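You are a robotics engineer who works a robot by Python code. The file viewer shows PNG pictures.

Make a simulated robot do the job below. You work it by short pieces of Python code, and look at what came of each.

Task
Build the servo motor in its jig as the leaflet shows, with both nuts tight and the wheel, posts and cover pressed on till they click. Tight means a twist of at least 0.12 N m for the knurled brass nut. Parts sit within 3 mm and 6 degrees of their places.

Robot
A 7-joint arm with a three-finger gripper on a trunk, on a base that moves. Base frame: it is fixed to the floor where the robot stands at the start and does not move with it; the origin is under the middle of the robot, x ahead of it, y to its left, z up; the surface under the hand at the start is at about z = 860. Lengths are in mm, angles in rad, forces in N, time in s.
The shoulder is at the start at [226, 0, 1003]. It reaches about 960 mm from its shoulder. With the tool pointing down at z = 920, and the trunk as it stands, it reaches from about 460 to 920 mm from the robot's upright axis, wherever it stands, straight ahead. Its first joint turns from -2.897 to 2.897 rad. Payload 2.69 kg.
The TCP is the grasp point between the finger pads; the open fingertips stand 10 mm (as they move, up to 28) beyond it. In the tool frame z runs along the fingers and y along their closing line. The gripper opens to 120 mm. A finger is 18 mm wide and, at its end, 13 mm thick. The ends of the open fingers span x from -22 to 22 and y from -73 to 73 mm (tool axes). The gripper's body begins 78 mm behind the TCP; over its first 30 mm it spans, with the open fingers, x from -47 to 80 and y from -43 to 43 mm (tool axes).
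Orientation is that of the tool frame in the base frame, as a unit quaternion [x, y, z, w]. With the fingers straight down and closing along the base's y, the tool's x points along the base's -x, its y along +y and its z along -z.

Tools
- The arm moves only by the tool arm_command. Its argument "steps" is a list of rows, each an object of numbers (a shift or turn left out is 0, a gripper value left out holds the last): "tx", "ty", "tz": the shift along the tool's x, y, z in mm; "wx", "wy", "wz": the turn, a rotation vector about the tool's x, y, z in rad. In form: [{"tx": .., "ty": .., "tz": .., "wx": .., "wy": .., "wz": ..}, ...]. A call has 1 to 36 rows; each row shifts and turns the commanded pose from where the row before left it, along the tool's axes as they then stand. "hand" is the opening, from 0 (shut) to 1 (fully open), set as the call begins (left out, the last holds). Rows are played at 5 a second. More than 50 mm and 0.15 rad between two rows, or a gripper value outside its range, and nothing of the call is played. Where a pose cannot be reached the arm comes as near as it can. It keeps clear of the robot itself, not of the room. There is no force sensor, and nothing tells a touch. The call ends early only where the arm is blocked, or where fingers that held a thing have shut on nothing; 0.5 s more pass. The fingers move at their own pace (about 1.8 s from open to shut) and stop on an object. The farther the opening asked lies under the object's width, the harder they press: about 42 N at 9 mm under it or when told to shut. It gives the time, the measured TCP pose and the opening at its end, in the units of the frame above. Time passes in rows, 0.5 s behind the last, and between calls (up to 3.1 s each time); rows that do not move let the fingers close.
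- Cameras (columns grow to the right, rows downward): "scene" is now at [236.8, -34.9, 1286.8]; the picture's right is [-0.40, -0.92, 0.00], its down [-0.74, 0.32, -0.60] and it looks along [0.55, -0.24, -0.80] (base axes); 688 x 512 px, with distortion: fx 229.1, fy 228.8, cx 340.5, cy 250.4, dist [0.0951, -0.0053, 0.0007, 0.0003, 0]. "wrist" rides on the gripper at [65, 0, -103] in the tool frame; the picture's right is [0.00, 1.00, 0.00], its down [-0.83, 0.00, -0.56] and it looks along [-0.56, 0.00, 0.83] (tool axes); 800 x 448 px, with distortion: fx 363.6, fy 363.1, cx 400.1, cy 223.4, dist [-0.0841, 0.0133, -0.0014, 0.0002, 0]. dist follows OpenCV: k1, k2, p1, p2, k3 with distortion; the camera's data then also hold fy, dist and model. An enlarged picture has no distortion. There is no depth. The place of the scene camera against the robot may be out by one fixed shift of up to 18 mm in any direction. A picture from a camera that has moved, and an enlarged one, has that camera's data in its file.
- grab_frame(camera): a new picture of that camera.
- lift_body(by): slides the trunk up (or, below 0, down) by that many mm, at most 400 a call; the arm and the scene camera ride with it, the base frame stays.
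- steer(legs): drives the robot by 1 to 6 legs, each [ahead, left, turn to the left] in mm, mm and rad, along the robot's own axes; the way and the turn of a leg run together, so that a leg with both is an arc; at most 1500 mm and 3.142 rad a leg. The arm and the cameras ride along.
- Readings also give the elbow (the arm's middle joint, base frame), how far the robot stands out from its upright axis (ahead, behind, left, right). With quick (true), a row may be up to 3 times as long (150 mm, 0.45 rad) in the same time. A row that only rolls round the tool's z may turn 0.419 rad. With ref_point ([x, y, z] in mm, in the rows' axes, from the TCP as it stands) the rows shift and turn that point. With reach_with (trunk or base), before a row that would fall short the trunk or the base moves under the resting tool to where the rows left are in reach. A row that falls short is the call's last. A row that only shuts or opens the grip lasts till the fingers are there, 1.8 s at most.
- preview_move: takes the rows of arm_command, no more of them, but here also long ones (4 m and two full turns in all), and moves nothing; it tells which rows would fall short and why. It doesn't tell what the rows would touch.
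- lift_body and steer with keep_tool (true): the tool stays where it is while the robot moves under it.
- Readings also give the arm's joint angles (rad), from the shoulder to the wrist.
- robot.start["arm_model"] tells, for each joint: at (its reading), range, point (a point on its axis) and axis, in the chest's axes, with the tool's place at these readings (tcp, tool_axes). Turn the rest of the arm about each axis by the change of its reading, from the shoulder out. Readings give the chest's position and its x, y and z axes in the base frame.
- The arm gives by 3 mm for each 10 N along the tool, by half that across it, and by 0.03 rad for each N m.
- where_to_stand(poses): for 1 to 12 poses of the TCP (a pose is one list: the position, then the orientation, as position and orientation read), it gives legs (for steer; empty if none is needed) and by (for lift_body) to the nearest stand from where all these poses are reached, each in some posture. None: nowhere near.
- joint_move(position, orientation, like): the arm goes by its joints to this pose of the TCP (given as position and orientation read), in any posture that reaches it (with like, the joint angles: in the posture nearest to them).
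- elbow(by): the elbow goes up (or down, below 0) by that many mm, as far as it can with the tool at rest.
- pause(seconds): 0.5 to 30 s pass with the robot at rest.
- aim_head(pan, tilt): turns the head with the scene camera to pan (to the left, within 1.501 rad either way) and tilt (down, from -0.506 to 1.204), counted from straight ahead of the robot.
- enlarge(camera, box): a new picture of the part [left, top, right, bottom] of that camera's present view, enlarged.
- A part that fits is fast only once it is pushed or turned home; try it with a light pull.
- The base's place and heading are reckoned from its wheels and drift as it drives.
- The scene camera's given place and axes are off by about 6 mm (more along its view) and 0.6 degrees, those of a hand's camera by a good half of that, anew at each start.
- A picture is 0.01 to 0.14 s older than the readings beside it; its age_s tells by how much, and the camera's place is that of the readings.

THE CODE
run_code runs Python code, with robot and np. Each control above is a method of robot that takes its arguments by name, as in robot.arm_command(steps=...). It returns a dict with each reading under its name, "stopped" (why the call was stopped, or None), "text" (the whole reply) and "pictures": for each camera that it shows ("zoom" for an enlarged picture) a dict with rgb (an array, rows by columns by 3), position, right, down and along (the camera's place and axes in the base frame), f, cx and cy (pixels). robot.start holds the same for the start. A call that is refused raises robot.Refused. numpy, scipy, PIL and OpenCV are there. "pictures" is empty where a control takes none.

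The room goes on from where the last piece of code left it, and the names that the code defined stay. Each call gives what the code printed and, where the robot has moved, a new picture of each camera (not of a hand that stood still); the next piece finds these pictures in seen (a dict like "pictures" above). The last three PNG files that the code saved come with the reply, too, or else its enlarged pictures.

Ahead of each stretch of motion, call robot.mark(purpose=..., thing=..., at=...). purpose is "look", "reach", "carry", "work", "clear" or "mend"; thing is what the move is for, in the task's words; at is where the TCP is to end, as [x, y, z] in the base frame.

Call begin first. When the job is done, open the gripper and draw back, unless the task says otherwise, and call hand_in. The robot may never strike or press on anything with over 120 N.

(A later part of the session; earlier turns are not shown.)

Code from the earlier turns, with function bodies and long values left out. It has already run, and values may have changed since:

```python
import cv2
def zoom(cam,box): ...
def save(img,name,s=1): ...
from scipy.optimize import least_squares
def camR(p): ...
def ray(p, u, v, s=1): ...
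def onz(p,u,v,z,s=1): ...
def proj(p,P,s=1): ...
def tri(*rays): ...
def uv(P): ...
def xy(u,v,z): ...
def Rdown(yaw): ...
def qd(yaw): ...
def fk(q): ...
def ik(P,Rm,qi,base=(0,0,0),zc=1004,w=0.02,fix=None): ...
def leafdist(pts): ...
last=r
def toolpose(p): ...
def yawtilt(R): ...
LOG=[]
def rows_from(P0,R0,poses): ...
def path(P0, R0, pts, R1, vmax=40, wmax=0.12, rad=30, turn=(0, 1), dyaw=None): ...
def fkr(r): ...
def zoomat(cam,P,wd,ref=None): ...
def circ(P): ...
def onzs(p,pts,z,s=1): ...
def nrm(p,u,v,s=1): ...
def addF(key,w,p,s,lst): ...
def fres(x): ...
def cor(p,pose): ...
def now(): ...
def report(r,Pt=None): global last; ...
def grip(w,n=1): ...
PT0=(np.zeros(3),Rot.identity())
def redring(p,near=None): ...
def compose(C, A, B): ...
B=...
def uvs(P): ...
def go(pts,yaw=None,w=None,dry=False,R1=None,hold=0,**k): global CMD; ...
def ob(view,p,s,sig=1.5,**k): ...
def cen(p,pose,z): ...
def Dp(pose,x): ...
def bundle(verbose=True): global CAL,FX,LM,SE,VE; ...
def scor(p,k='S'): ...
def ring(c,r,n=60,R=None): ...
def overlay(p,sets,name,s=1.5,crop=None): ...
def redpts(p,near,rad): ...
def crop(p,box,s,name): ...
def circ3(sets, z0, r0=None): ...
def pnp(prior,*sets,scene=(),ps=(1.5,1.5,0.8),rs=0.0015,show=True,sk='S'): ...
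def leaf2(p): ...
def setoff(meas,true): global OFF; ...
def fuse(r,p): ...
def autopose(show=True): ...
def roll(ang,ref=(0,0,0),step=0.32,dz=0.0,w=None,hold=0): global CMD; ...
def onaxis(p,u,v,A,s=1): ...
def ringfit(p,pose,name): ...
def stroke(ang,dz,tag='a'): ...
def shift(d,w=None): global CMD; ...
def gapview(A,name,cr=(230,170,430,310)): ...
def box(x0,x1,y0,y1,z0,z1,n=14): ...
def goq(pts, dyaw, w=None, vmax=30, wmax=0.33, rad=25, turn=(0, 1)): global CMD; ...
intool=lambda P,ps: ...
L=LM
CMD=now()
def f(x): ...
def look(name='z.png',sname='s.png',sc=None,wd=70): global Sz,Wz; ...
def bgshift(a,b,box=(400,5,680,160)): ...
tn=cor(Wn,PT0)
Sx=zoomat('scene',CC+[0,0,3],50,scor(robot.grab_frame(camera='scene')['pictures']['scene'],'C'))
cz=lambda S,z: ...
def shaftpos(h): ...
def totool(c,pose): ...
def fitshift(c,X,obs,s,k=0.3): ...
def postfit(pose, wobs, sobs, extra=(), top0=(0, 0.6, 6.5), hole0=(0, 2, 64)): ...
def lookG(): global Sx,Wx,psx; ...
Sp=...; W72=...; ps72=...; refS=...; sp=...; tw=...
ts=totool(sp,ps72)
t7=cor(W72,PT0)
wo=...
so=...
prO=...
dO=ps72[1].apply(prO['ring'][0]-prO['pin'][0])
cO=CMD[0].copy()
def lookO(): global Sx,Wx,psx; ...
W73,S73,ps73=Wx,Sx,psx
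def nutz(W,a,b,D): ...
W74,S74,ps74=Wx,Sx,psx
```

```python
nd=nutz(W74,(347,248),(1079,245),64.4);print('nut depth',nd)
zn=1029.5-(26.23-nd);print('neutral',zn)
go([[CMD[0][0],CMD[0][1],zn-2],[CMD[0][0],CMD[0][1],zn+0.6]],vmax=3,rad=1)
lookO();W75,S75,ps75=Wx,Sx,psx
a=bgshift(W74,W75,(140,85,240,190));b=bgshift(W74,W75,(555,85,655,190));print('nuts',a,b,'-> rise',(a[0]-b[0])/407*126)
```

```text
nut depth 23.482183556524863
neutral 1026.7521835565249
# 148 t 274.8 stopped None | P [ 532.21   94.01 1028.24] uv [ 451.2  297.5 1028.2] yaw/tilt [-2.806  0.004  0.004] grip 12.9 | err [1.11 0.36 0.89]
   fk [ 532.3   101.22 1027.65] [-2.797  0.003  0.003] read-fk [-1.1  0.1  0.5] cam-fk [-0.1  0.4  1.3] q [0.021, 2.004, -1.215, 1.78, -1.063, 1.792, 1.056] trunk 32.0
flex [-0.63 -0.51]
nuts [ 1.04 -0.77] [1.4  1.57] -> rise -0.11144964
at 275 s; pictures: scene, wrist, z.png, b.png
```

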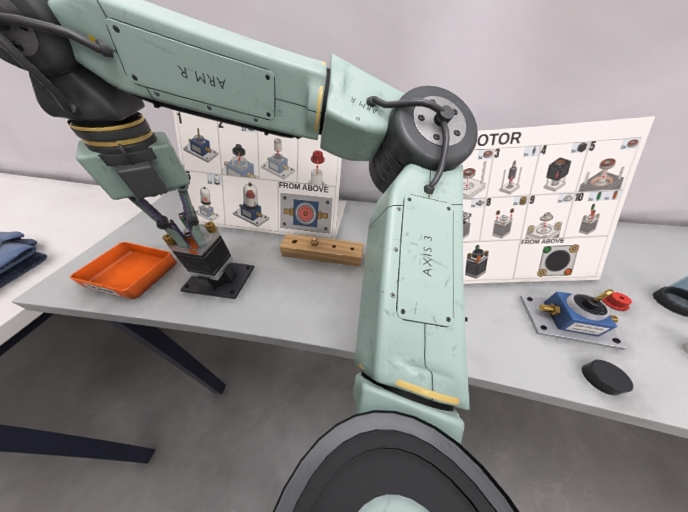

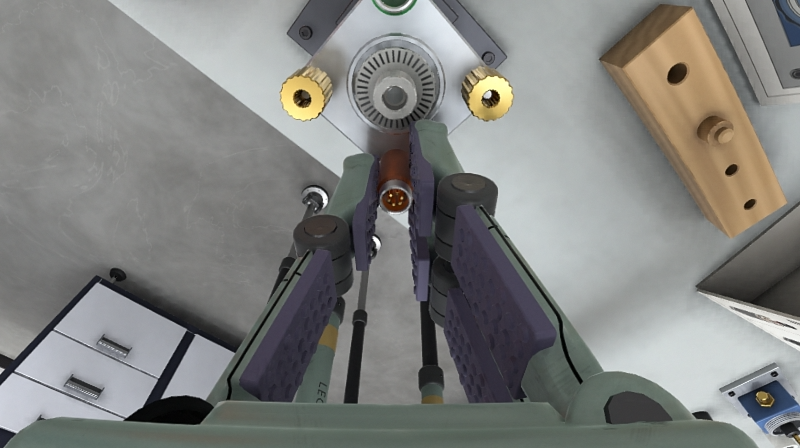

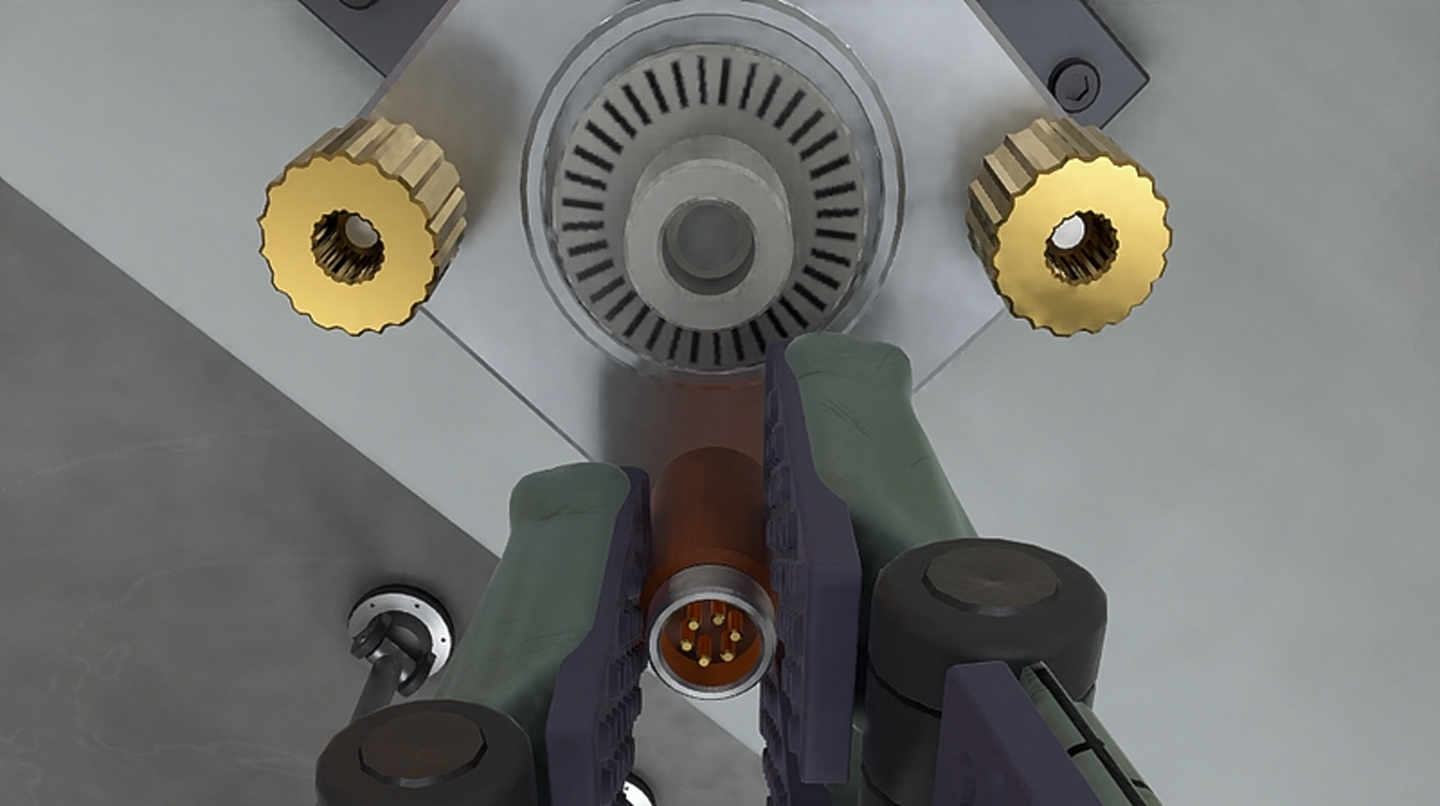

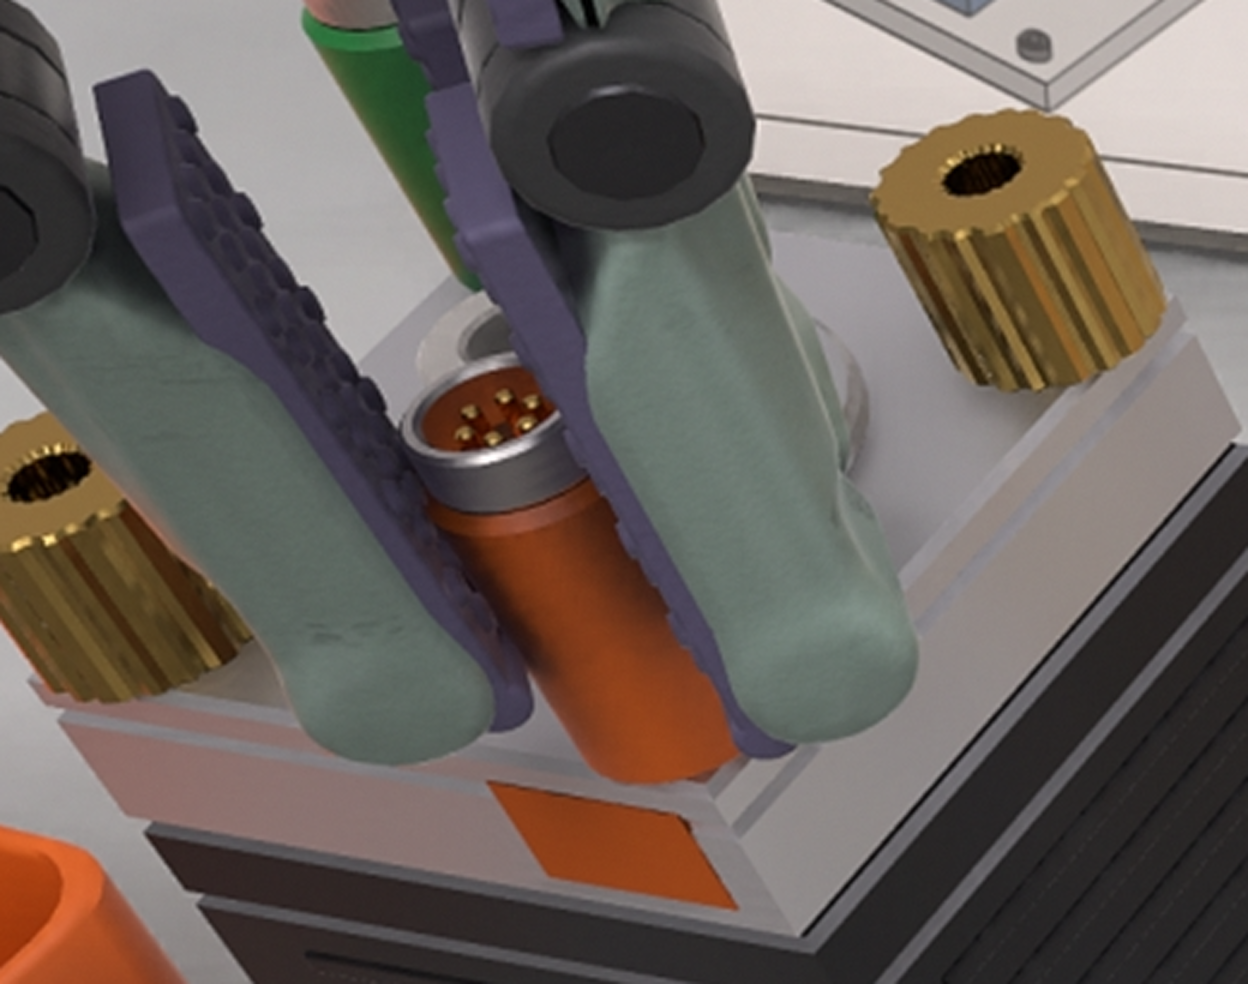

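```python
print(LOG[121][0]['elbow'],LOG[121][0]['stands out'],last['elbow'])
robot.mark(purpose='clear',thing='orange post',at=[531,93.6,1085])
grip(23)
if last['grip_width']>20:
    c0=CMD[0].copy()
    pts=[c0+[0,0,68],xy(450,0,1065),[225.3,-513.6,1005],[225.3,-513.6,920]]
    pp=path(CMD[0],CMD[1],pts,Rdown(-2.805),vmax=38,rad=32);rows=rows_from(CMD[0],CMD[1],pp)
    print(len(rows),robot.preview_move(steps=rows)['text'])
    print([p[0].round(0).tolist() for p in pp[:6]])
```

```text
[-79.5, -381.0, 1082.3] [558.0, 306.0, 306.0, 421.0] [445.6, -235.9, 1165.2]
# 149 t 275.6 stopped None | P [ 532.7    95.73 1027.64] uv [ 451.   299.2 1027.6] yaw/tilt [-2.805  0.004  0.004] grip 23.1 | err None
   fk [ 532.25  102.95 1027.66] [-2.795  0.002  0.002] read-fk [-0.4  0.3  0.2] cam-fk [ 0.9  0.1 -0.3] q [0.017, 2.004, -1.216, 1.778, -1.063, 1.792, 1.056] trunk 32.0
24 every row is in reach
[[531.0, 94.0, 1042.0], [531.0, 93.0, 1071.0], [521.0, 70.0, 1092.0], [506.0, 37.0, 1089.0], [492.0, 4.0, 1085.0], [478.0, -30.0, 1082.0]]
at 276 s; pictures: scene, wrist
```

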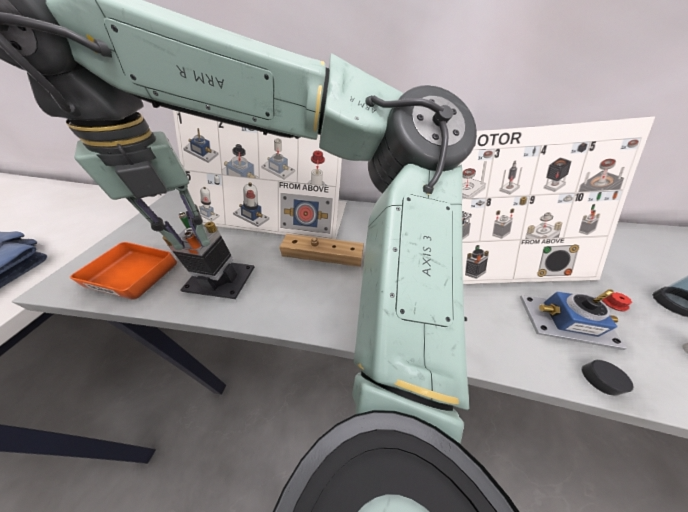

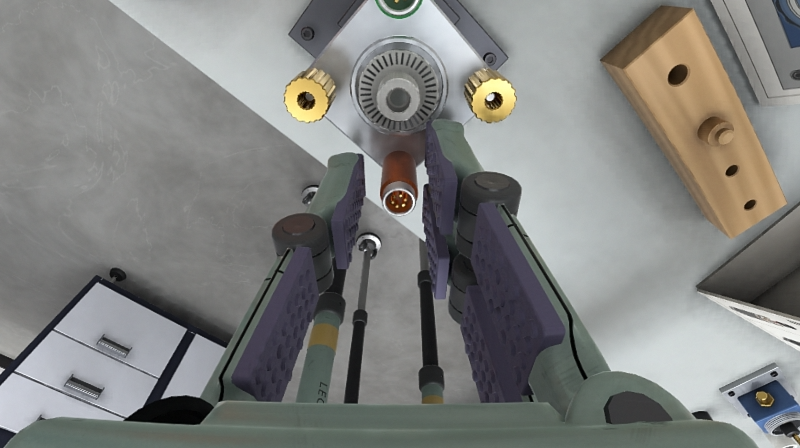

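```python
W76=zoom('wrist',[218,40,578,242])
def shift2(a,b,box,init):
    g=lambda p:cv2.GaussianBlur(cv2.cvtColor(np.ascontiguousarray(p['rgb']),cv2.COLOR_RGB2HSV)[...,1].astype(np.float32),(0,0),1.2)[box[1]:box[3],box[0]:box[2]]
    M=np.eye(2,3,dtype=np.float32);M[:,2]=init;_,M=cv2.findTransformECC(g(a),g(b),M,cv2.MOTION_TRANSLATION,(3,200,1e-7));return M[:,2].round(2)
a=shift2(W75,W76,(125,60,285,205),(8,7));b=shift2(W75,W76,(520,60,680,205),(7,7));print(a,b,'rise on release',(a[0]-b[0])/407*126)
go(CMD[0]+[0,-0.5,42],vmax=25)
robot.mark(purpose='reach',thing='cover',at=[225.3,-513.4,903.0])
r=go([[520,62,1082],xy(450,0,1062),[225.3,-513.6,1005],[225.3,-513.6,920]],yaw=-2.805,w=56,vmax=38,rad=35)
ps77=now();W77=zoom('wrist',[248,68,548,236]);save(W77['rgb'],'z.png',1.6)
refS=scor(robot.grab_frame(camera='scene')['pictures']['scene'],'C')
S77=zoomat('scene',[225.3,-513.6,885],110,refS);save(S77['rgb'],'s.png',1.5)
SM2=zoomat('scene',L['rot5']+[0,0,5],70,refS);save(SM2['rgb'],'a.png',1.5)
```

```text
[8.34 4.46] [6.23 4.58] rise on release 0.65321875
# 150 t 276.5 stopped None | P [ 532.69   94.94 1070.13] uv [ 451.3  298.5 1070.1] yaw/tilt [-2.805  0.003  0.003] grip 23.1 | err [1.59 1.79 0.78]
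   fk [ 532.41  101.83 1069.95] [-2.794  0.001  0.002] read-fk [-0.1  1.4  0.2] cam-fk [0.  0.1 0.3] q [0.002, 2.059, -1.173, 1.688, -1.016, 1.857, 1.026] trunk 32.0
# 151 t 281.2 stopped None | P [ 224.22 -512.77  915.5 ] uv [ 409.3 -381.7  915.5] yaw/tilt [-2.805  0.001  0.004] grip 56.4 | err [-1.08  0.83 -4.5 ]
   fk [ 231.36 -508.38  915.01] [-2.794  0.002  0.004] read-fk [ 0.  -0.2  2.5] cam-fk [-0.5 -1.7 -1. ] q [1.934, 1.813, -1.316, 2.039, -1.234, 1.681, -0.688] trunk 32.0
at 281 s; pictures: scene, wrist, z.png, s.png, a.png
```

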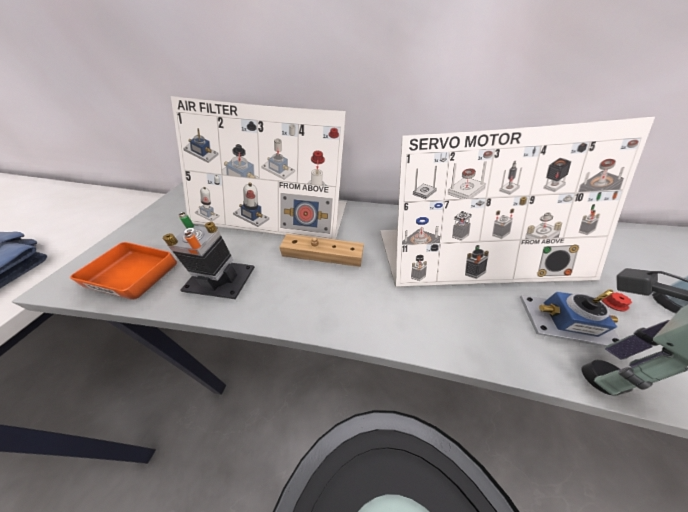

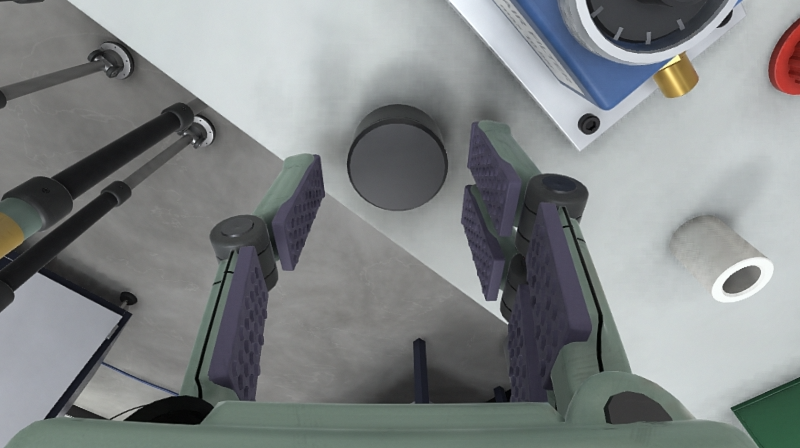

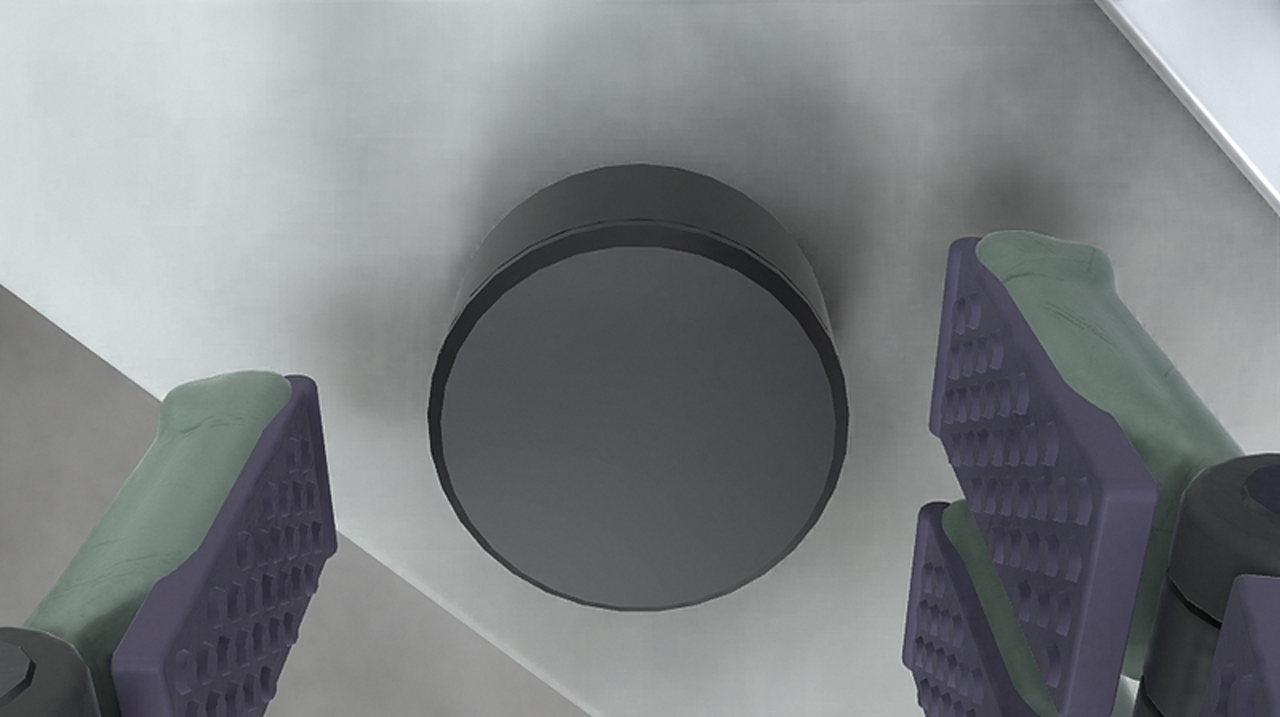

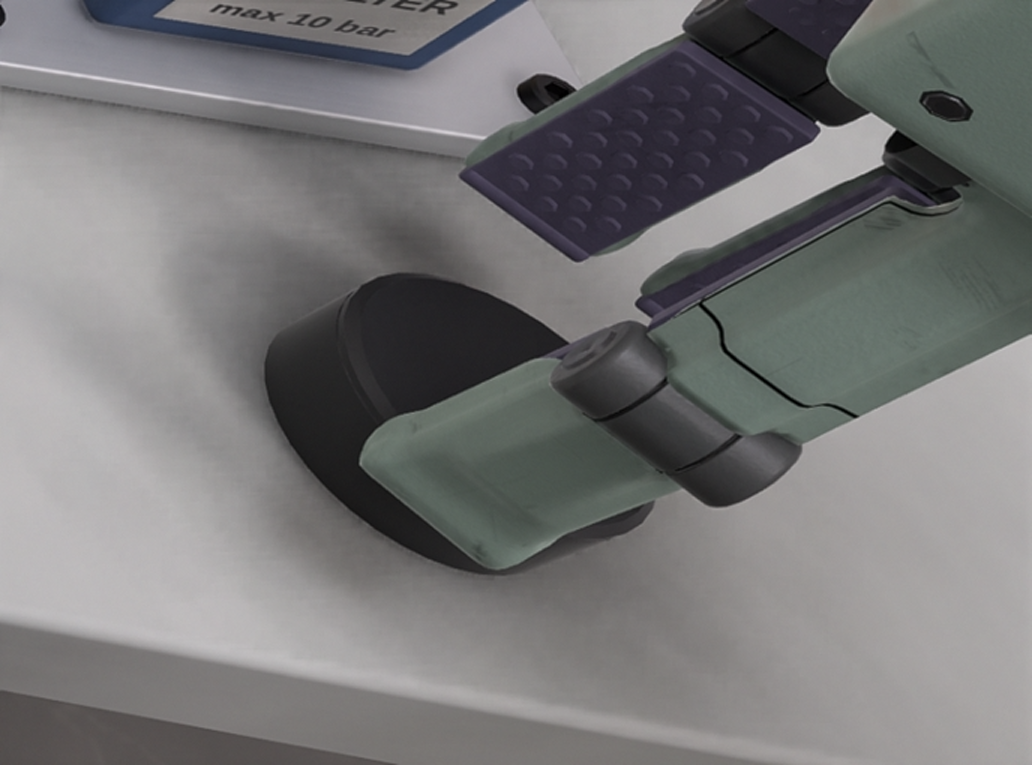

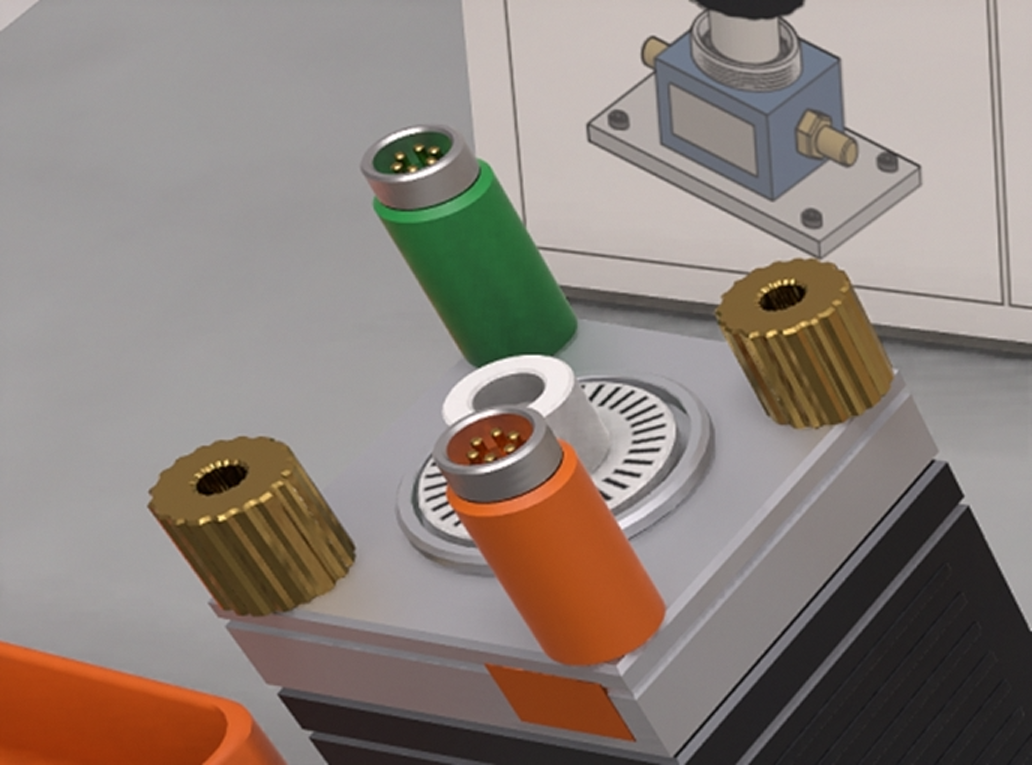

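```python
zs=[zoomat('scene',[225.3,-513.6,883],100,refS) for i in range(4)]
Sc=dict(zs[0]);Sc['rgb']=(255*(np.mean([z['rgb'] for z in zs],0)/255.0)**0.55).astype(np.uint8)
qs=crop(totool(scor(Sc,'C'),ps77),[150,80,490,410],3,'a.png')
Wc=zoom('wrist',[298,95,518,218]);Wc['rgb']=(255*(Wc['rgb']/255.0)**0.7).astype(np.uint8)
qw=crop(cor(Wc,PT0),[0,0,800,448],2,'b.png')
```

```text
at 281 s; pictures: a.png, b.png
```

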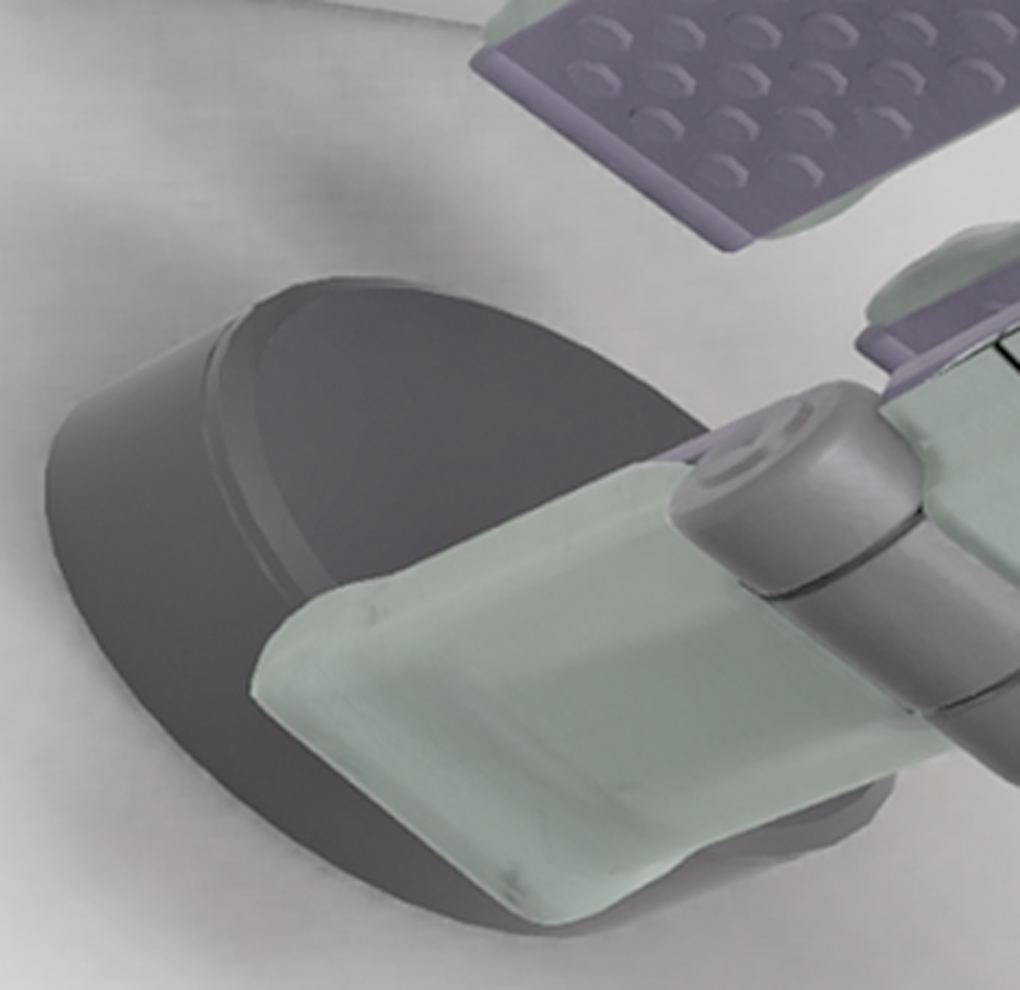

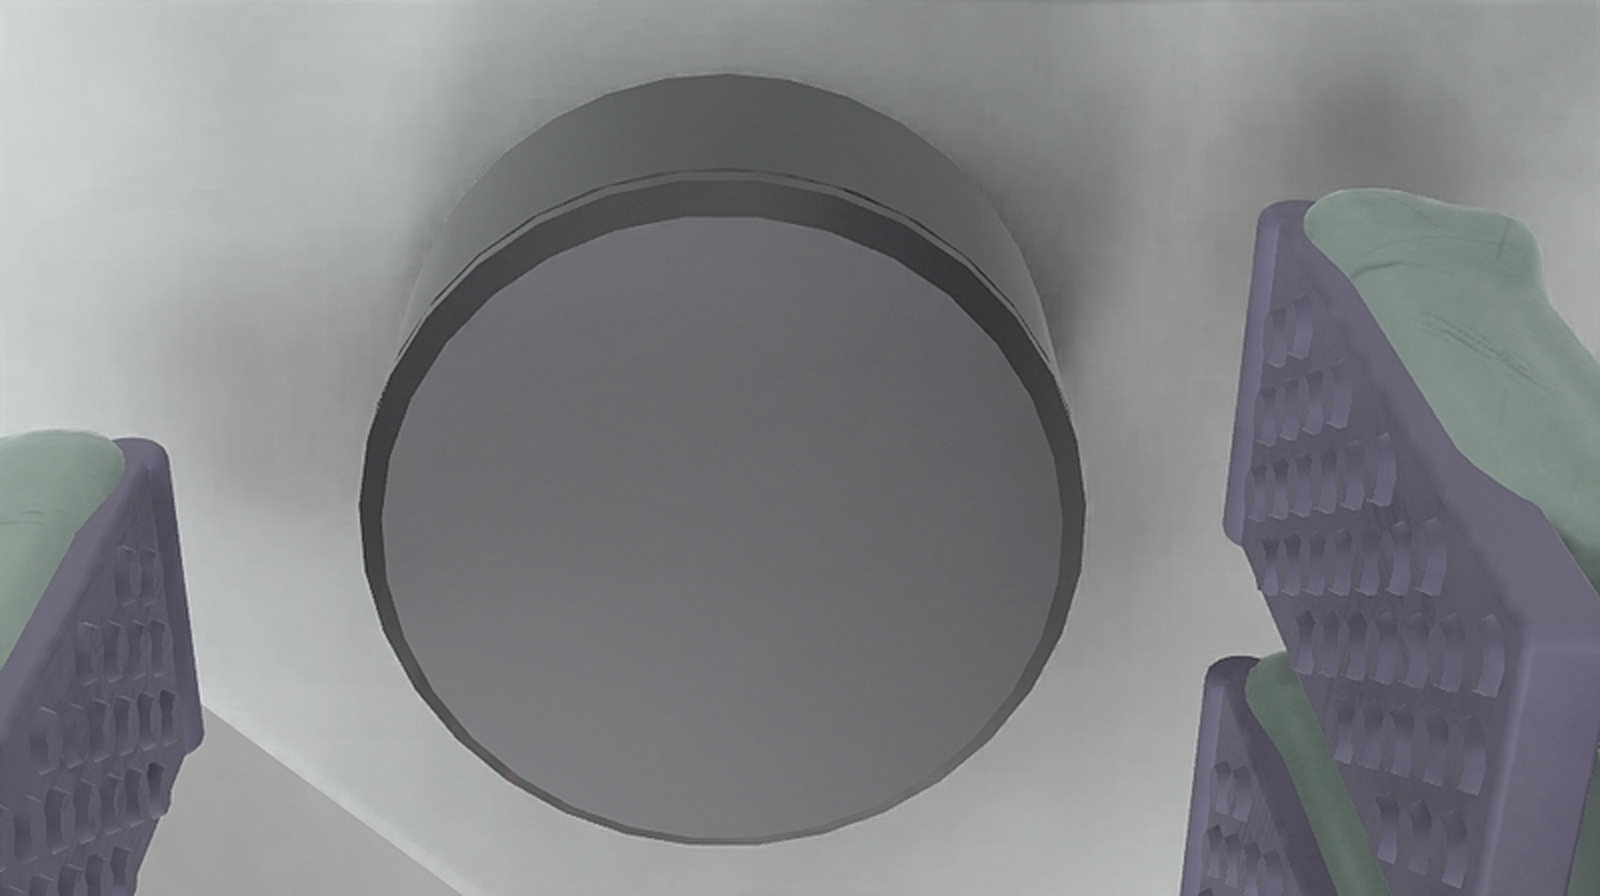

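```python
for z in (25.5,26.3,27): print(z,onz(qw,1283,226,z).round(2),onz(qw,1232,678,z).round(2))
wt=[(383,520),(410,402),(490,297),(610,232),(725,216),(840,235),(955,300),(1035,410),(1062,525),(1020,680),(935,775),(815,828),(720,838),(628,826),(505,768),(425,675)]
wo_=[(360,510),(385,392),(465,280),(600,200),(725,180),(850,203),(980,283),(1060,400),(1086,512),(1064,640),(985,745),(820,834),(720,845),(625,833),(460,740),(382,632)]
wbt=[(460,202),(505,152),(555,116),(610,92),(670,78),(728,74),(790,80),(850,98),(900,125),(950,162),(990,205)]
stp=[(256,395),(275,330),(330,293),(420,288),(520,318),(620,368),(705,427),(272,470),(305,540),(335,582)]
sbt=[(46,480),(58,565),(110,665),(190,760),(290,840),(400,903),(480,928),(545,937)]
def f(x,full=False):
    e=[]
    def ce(c,pts,z,r,sh,sg):
        for u,v in pts:
            o,d=ray(c,u,v);o=o+sh;Q=o+d*(z-o[2])/d[2];e.append((np.linalg.norm(Q[:2]-x[3:5])-r)/sg)
    ce(qw,wt,x[5],x[6],0,0.07);ce(qw,wbt,x[7],x[8],0,0.07);ce(qw,wo_,x[9],x[8],0,0.07);ce(qs,stp,x[5],x[6],x[:3],0.15);ce(qs,sbt,x[7],x[8],x[:3],0.15)
    for X,(u,v) in zip(B,[(487,58),(742,240),(872,338)]):
        o,d=ray(qs,u,v);e+=list(np.cross(X-o-x[:3],d)/0.2)
    return np.r_[e,x[:3]/4]
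b0=onz(qw,1283,226,26.3);b2=onz(qw,1232,678,26.3);B=[b0,b0+(b2-b0)*18/26,b2]
s=least_squares(f,[0,0,0,0,0,35,19.5,56,21,36.5]);print(s.x.round(2),np.abs(s.fun).max().round(1),'height',s.x[7]-s.x[5]);cv=s.x
```

```text
25.5 [21.57 29.39 25.5 ] [-4.02 29.59 25.5 ]
26.3 [21.3  29.56 26.3 ] [-4.45 29.76 26.3 ]
27 [21.06 29.71 27.  ] [-4.83 29.91 27.  ]
[-0.84 -3.17 -4.86 -1.28  1.22 35.91 19.8  57.85 21.24 37.35] 4.4 height 21.949889341882162
at 281 s; pictures: none, as the robot has not moved
```

```python
d=ps77[1].apply([-1.2,0.5,0]);d[2]=0
go([CMD[0]+d+[0,0,-4],CMD[0]+d+[0,0,-14.8]],vmax=6,rad=2)
ps78=now()
def lookC():
    global qw,qs
    zs=[zoomat('scene',[225.3,-513.6,883],100,refS) for i in range(3)]
    Sc=dict(zs[0]);Sc['rgb']=(255*(np.mean([z['rgb'] for z in zs],0)/255.0)**0.55).astype(np.uint8)
    qs=crop(totool(scor(Sc,'C'),now()),[150,80,490,410],3,'a.png')
    Wc=zoom('wrist',[278,105,518,239]);Wc['rgb']=(255*(Wc['rgb']/255.0)**0.7).astype(np.uint8)
    qw=crop(cor(Wc,PT0),[0,0,800,448],2,'b.png')
lookC()
```

```text
# 152 t 282.5 stopped None | P [ 223.72 -512.69  902.66] uv [ 408.8 -381.8  902.7] yaw/tilt [-2.804  0.003  0.004] grip 56.4 | err [-0.61  1.78 -2.54]
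   fk [ 230.89 -508.93  902.41] [-2.794  0.003  0.003] read-fk [-0.5  0.6  0.5] cam-fk [-0.  -0.7  0.3] q [1.937, 1.798, -1.339, 2.053, -1.258, 1.663, -0.686] trunk 32.0
at 282 s; pictures: scene, wrist, a.png, b.png
```

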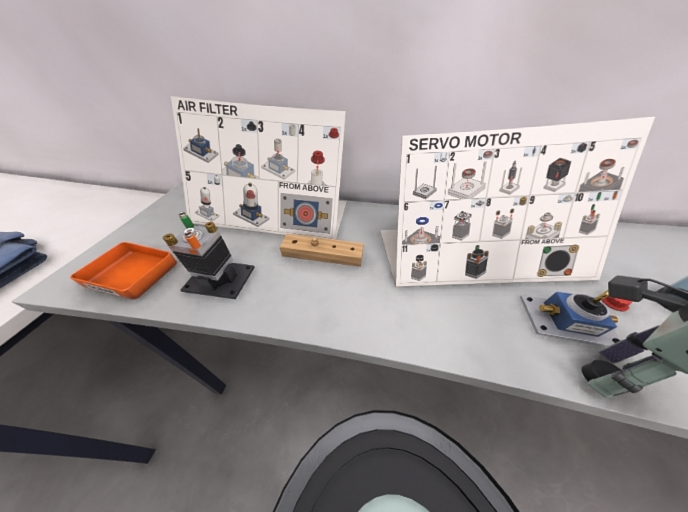

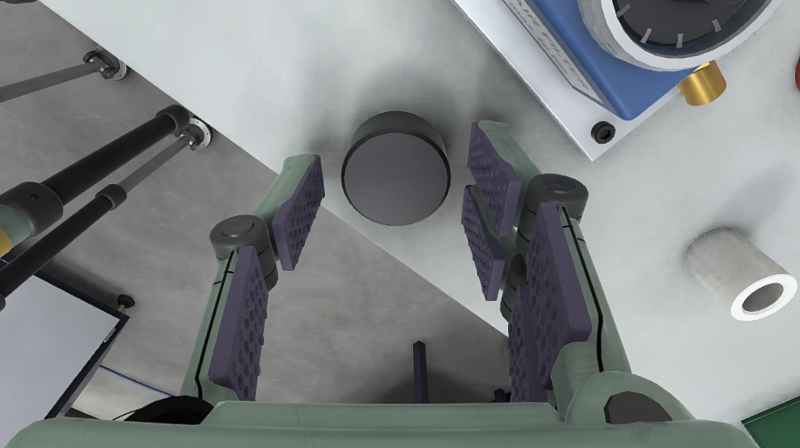

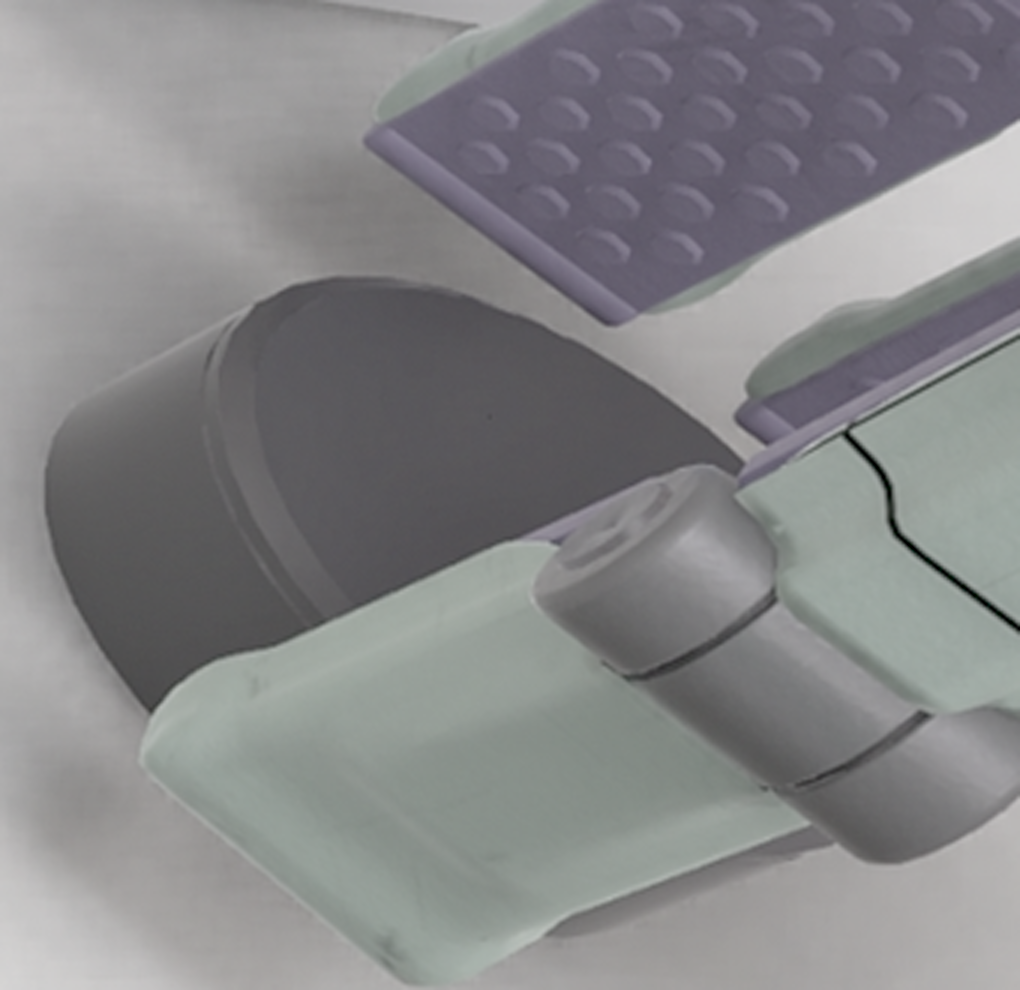

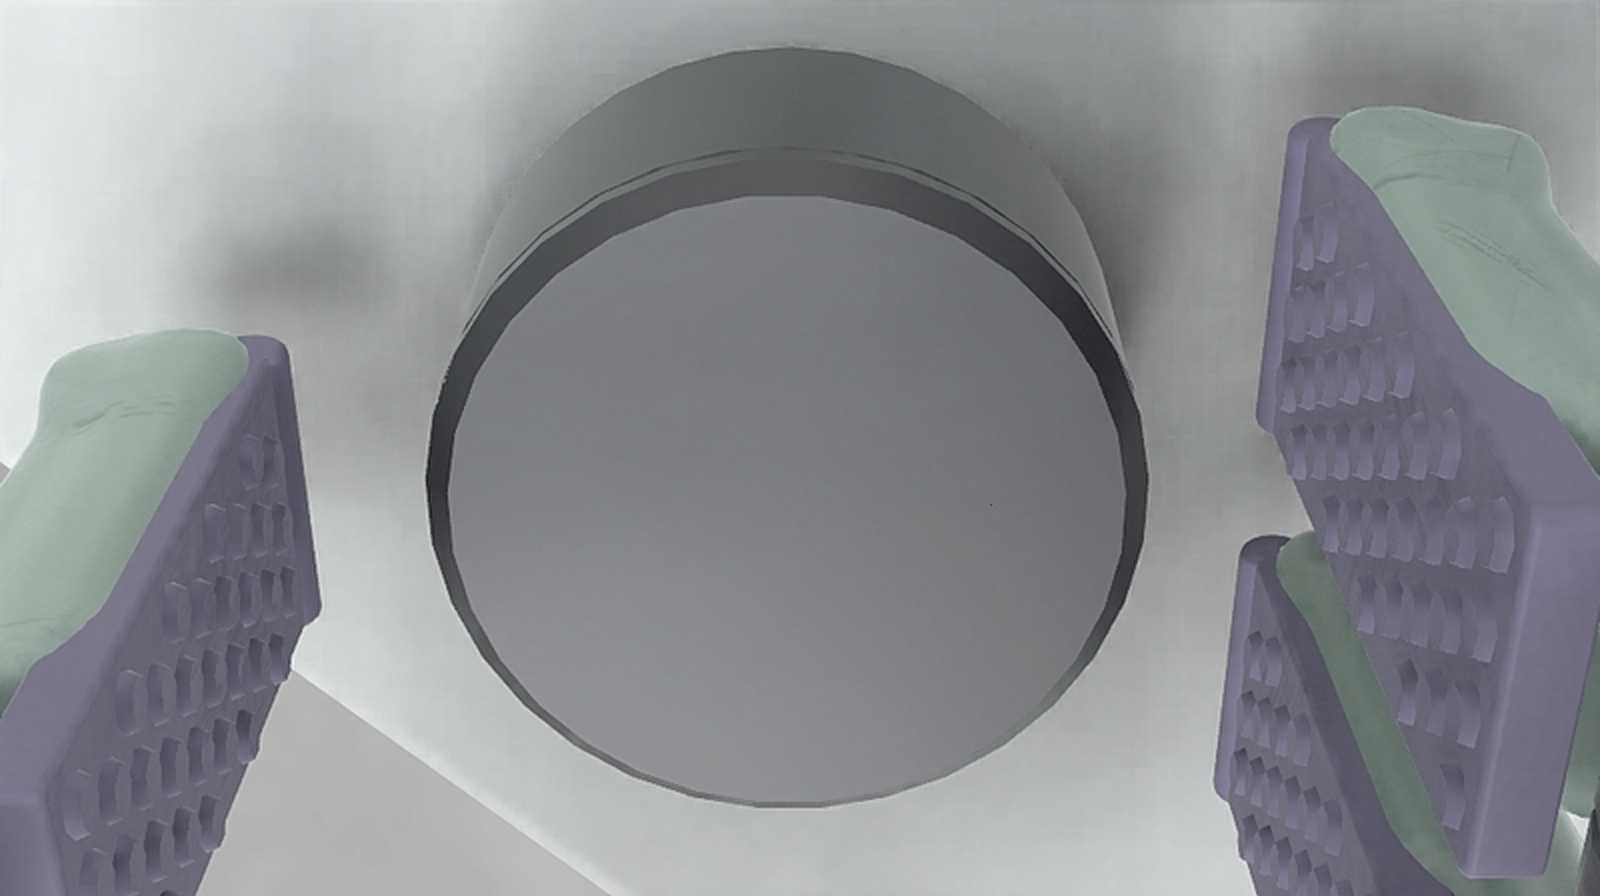

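```python
wt=[(449,490),(476,375),(556,274),(680,210),(790,195),(895,210),(1020,276),(1100,378),(1126,495),(1085,650),(1002,740),(880,792),(788,802),(696,791),(575,738),(490,645)]
wo_=[(426,480),(455,358),(535,255),(670,180),(790,158),(910,182),(1045,258),(1125,368),(1148,482),(1125,605),(1048,710),(885,798),(788,807),(693,797),(525,706),(449,602)]
wbt=[(528,171),(573,124),(620,90),(675,65),(735,51),(792,47),(853,53),(912,70),(965,97),(1015,135),(1055,178)]
def f(x):
    e=[]
    def ce(c,pts,z,r,sh,sg):
        for u,v in pts:
            o,d=ray(c,u,v);o=o+sh;Q=o+d*(z-o[2])/d[2];e.append((np.linalg.norm(Q[:2]-x[3:5])-r)/sg)
    ce(qw,wt,x[5],x[6],0,0.07);ce(qw,wbt,x[7],x[8],0,0.07);ce(qw,wo_,x[9],x[8],0,0.07);ce(qs,stp,x[5],x[6],x[:3],0.15);ce(qs,sbt,x[7],x[8],x[:3],0.15)
    for X,(u,v) in zip(B,[(380,135),(625,314),(751,411)]):
        o,d=ray(qs,u,v);e+=list(np.cross(X-o-x[:3],d)/0.2)
    return np.r_[e,x[:3]/4]
s=least_squares(f,[0,0,0,0,0,23,19.5,45,21,24.5]);print(s.x.round(2),np.abs(s.fun).max().round(1),'height',s.x[7]-s.x[5]);cv=s.x
print(s.fun[-12:].round(1))
```

```text
[-0.05 -4.61 -6.41 -0.26  0.77 22.36 19.88 44.34 21.26 23.79] 3.2 height 21.984109022206923
[ 0.6  1.2 -1.2  0.3  3.  -3.2  1.6  0.3  0.1 -0.  -1.2 -1.6]
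at 282 s; pictures: none, as the robot has not moved
```

```python
grip(31)
lookC();ps79=now()
```

```text
# 153 t 283.4 stopped None | P [ 223.73 -512.69  902.66] uv [ 408.8 -381.8  902.7] yaw/tilt [-2.804  0.003  0.004] grip 41.7 | err None
   fk [ 230.89 -508.93  902.41] [-2.794  0.003  0.003] read-fk [-0.5  0.6  0.5] cam-fk [-0.  -0.7  0.3] q [1.937, 1.798, -1.339, 2.053, -1.258, 1.663, -0.686] trunk 32.0
at 283 s; pictures: scene, wrist, a.png, b.png
```

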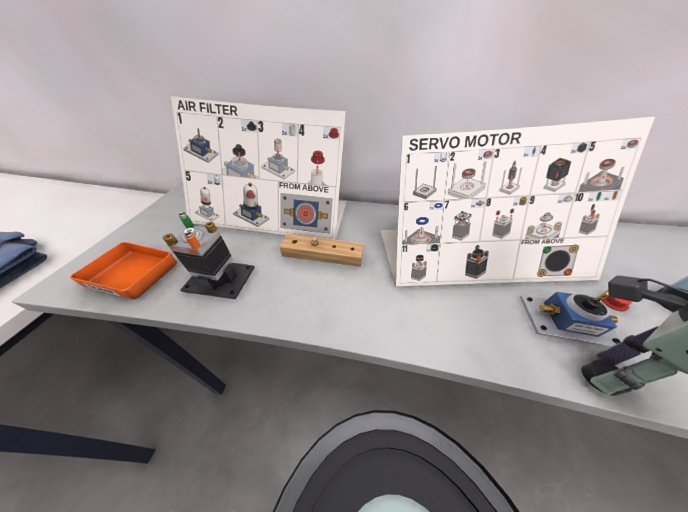

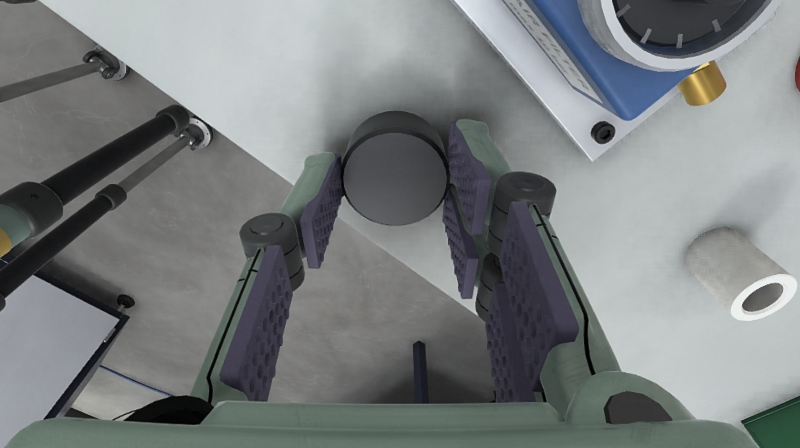

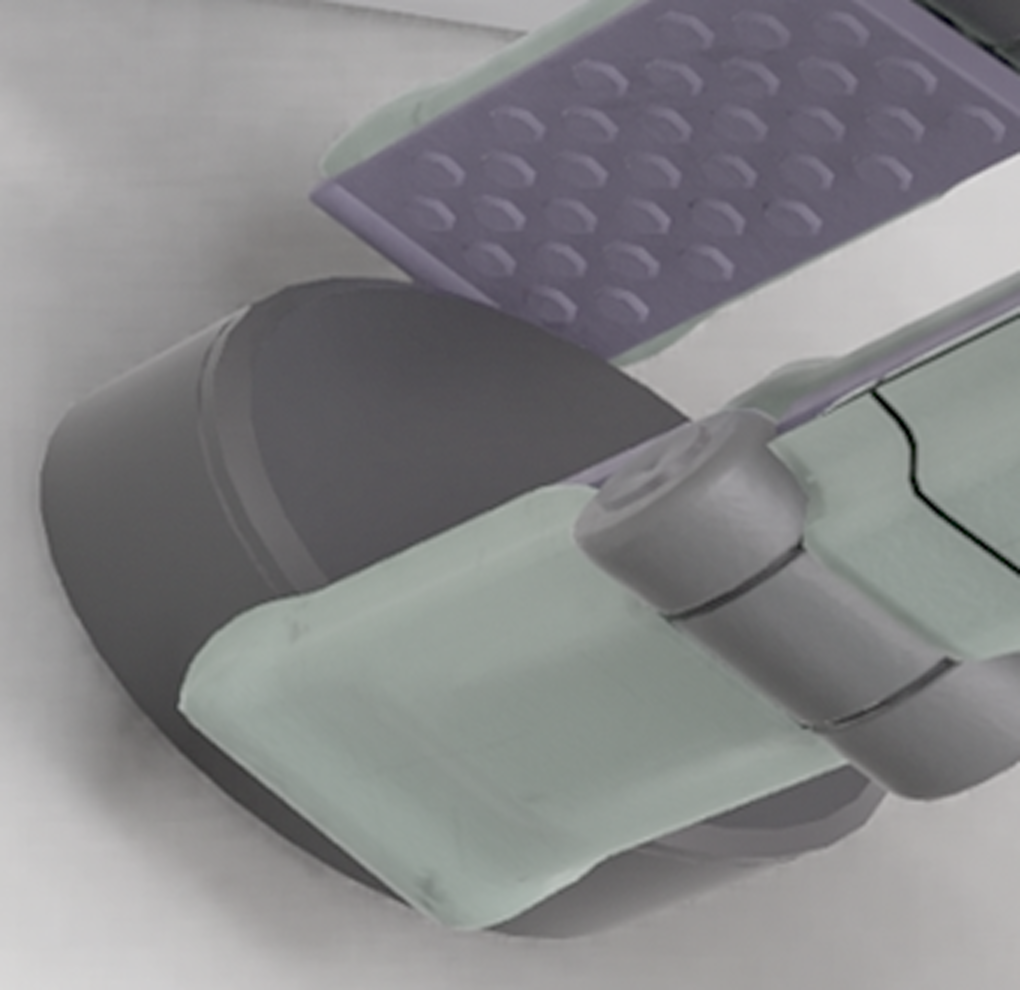

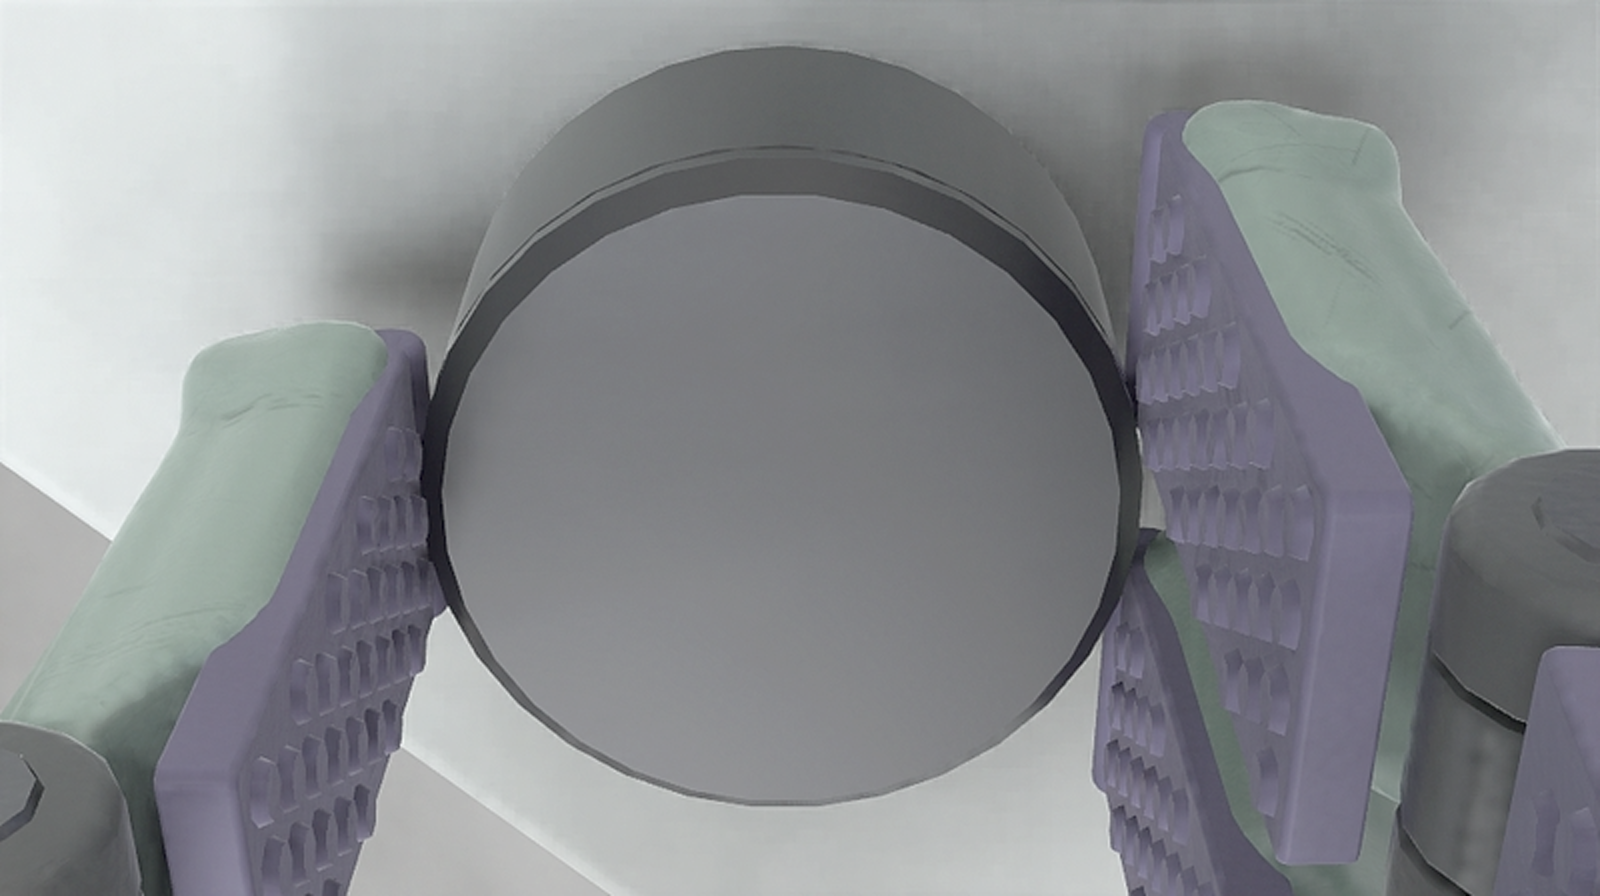

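```python
for zt_ in (16.5,17):
    a=onz(tn,717,672,zt_+0.3,1.8);o,d=ray(tn,717,588,1.8);print('nut height',((a[0]-o[0])/d[0]*d[2]+o[2])-zt_)
sm=scor(SM2,'C')
for top,base in (((222,479),[(222,598),(262,613),(305,605),(340,580),(356,553)]),((783,296),[(785,418),(820,427),(860,416),(885,396),(894,375)])):
    A=onz(sm,*top,1004.7,1.5);print([(h,(circ(onzs(sm,base,1004.7-h,1.5))[0]-np.r_[A[:2],0]).round(2)) for h in (15,16,17)])
# bead now
print([onz(qw,1168,133,z).round(2) for z in (25.5,26.3,27)])
qs2=dict(qs);qs2['position']=qs['position']+cv[:3]
print('bead now',tri(ray(qw,1168,133),ray(qs2,326,192)))
save(np.hstack([cv2.resize(Sp['rgb'][190:290,160:290],None,fx=6,fy=6,interpolation=cv2.INTER_CUBIC),cv2.resize(Sp['rgb'][190:290,330:460],None,fx=6,fy=6,interpolation=cv2.INTER_CUBIC)]),'a.png')
```

```text
nut height 16.329610976493527
nut height 16.397013851220734
[(15, array([-0.35, -0.45,  7.5 ])), (16, array([0.9 , 0.31, 7.52])), (17, array([2.16, 1.07, 7.55]))]
[(15, array([-1.21, -0.97,  7.05])), (16, array([ 0.12, -0.42,  7.07])), (17, array([1.44, 0.14, 7.1 ]))]
[array([22.  , 21.56, 25.5 ]), array([21.73, 21.68, 26.3 ]), array([21.49, 21.79, 27.  ])]
bead now (array([21.409, 21.867, 27.699]), [0.14, 0.14])
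at 283 s; pictures: a.png
```

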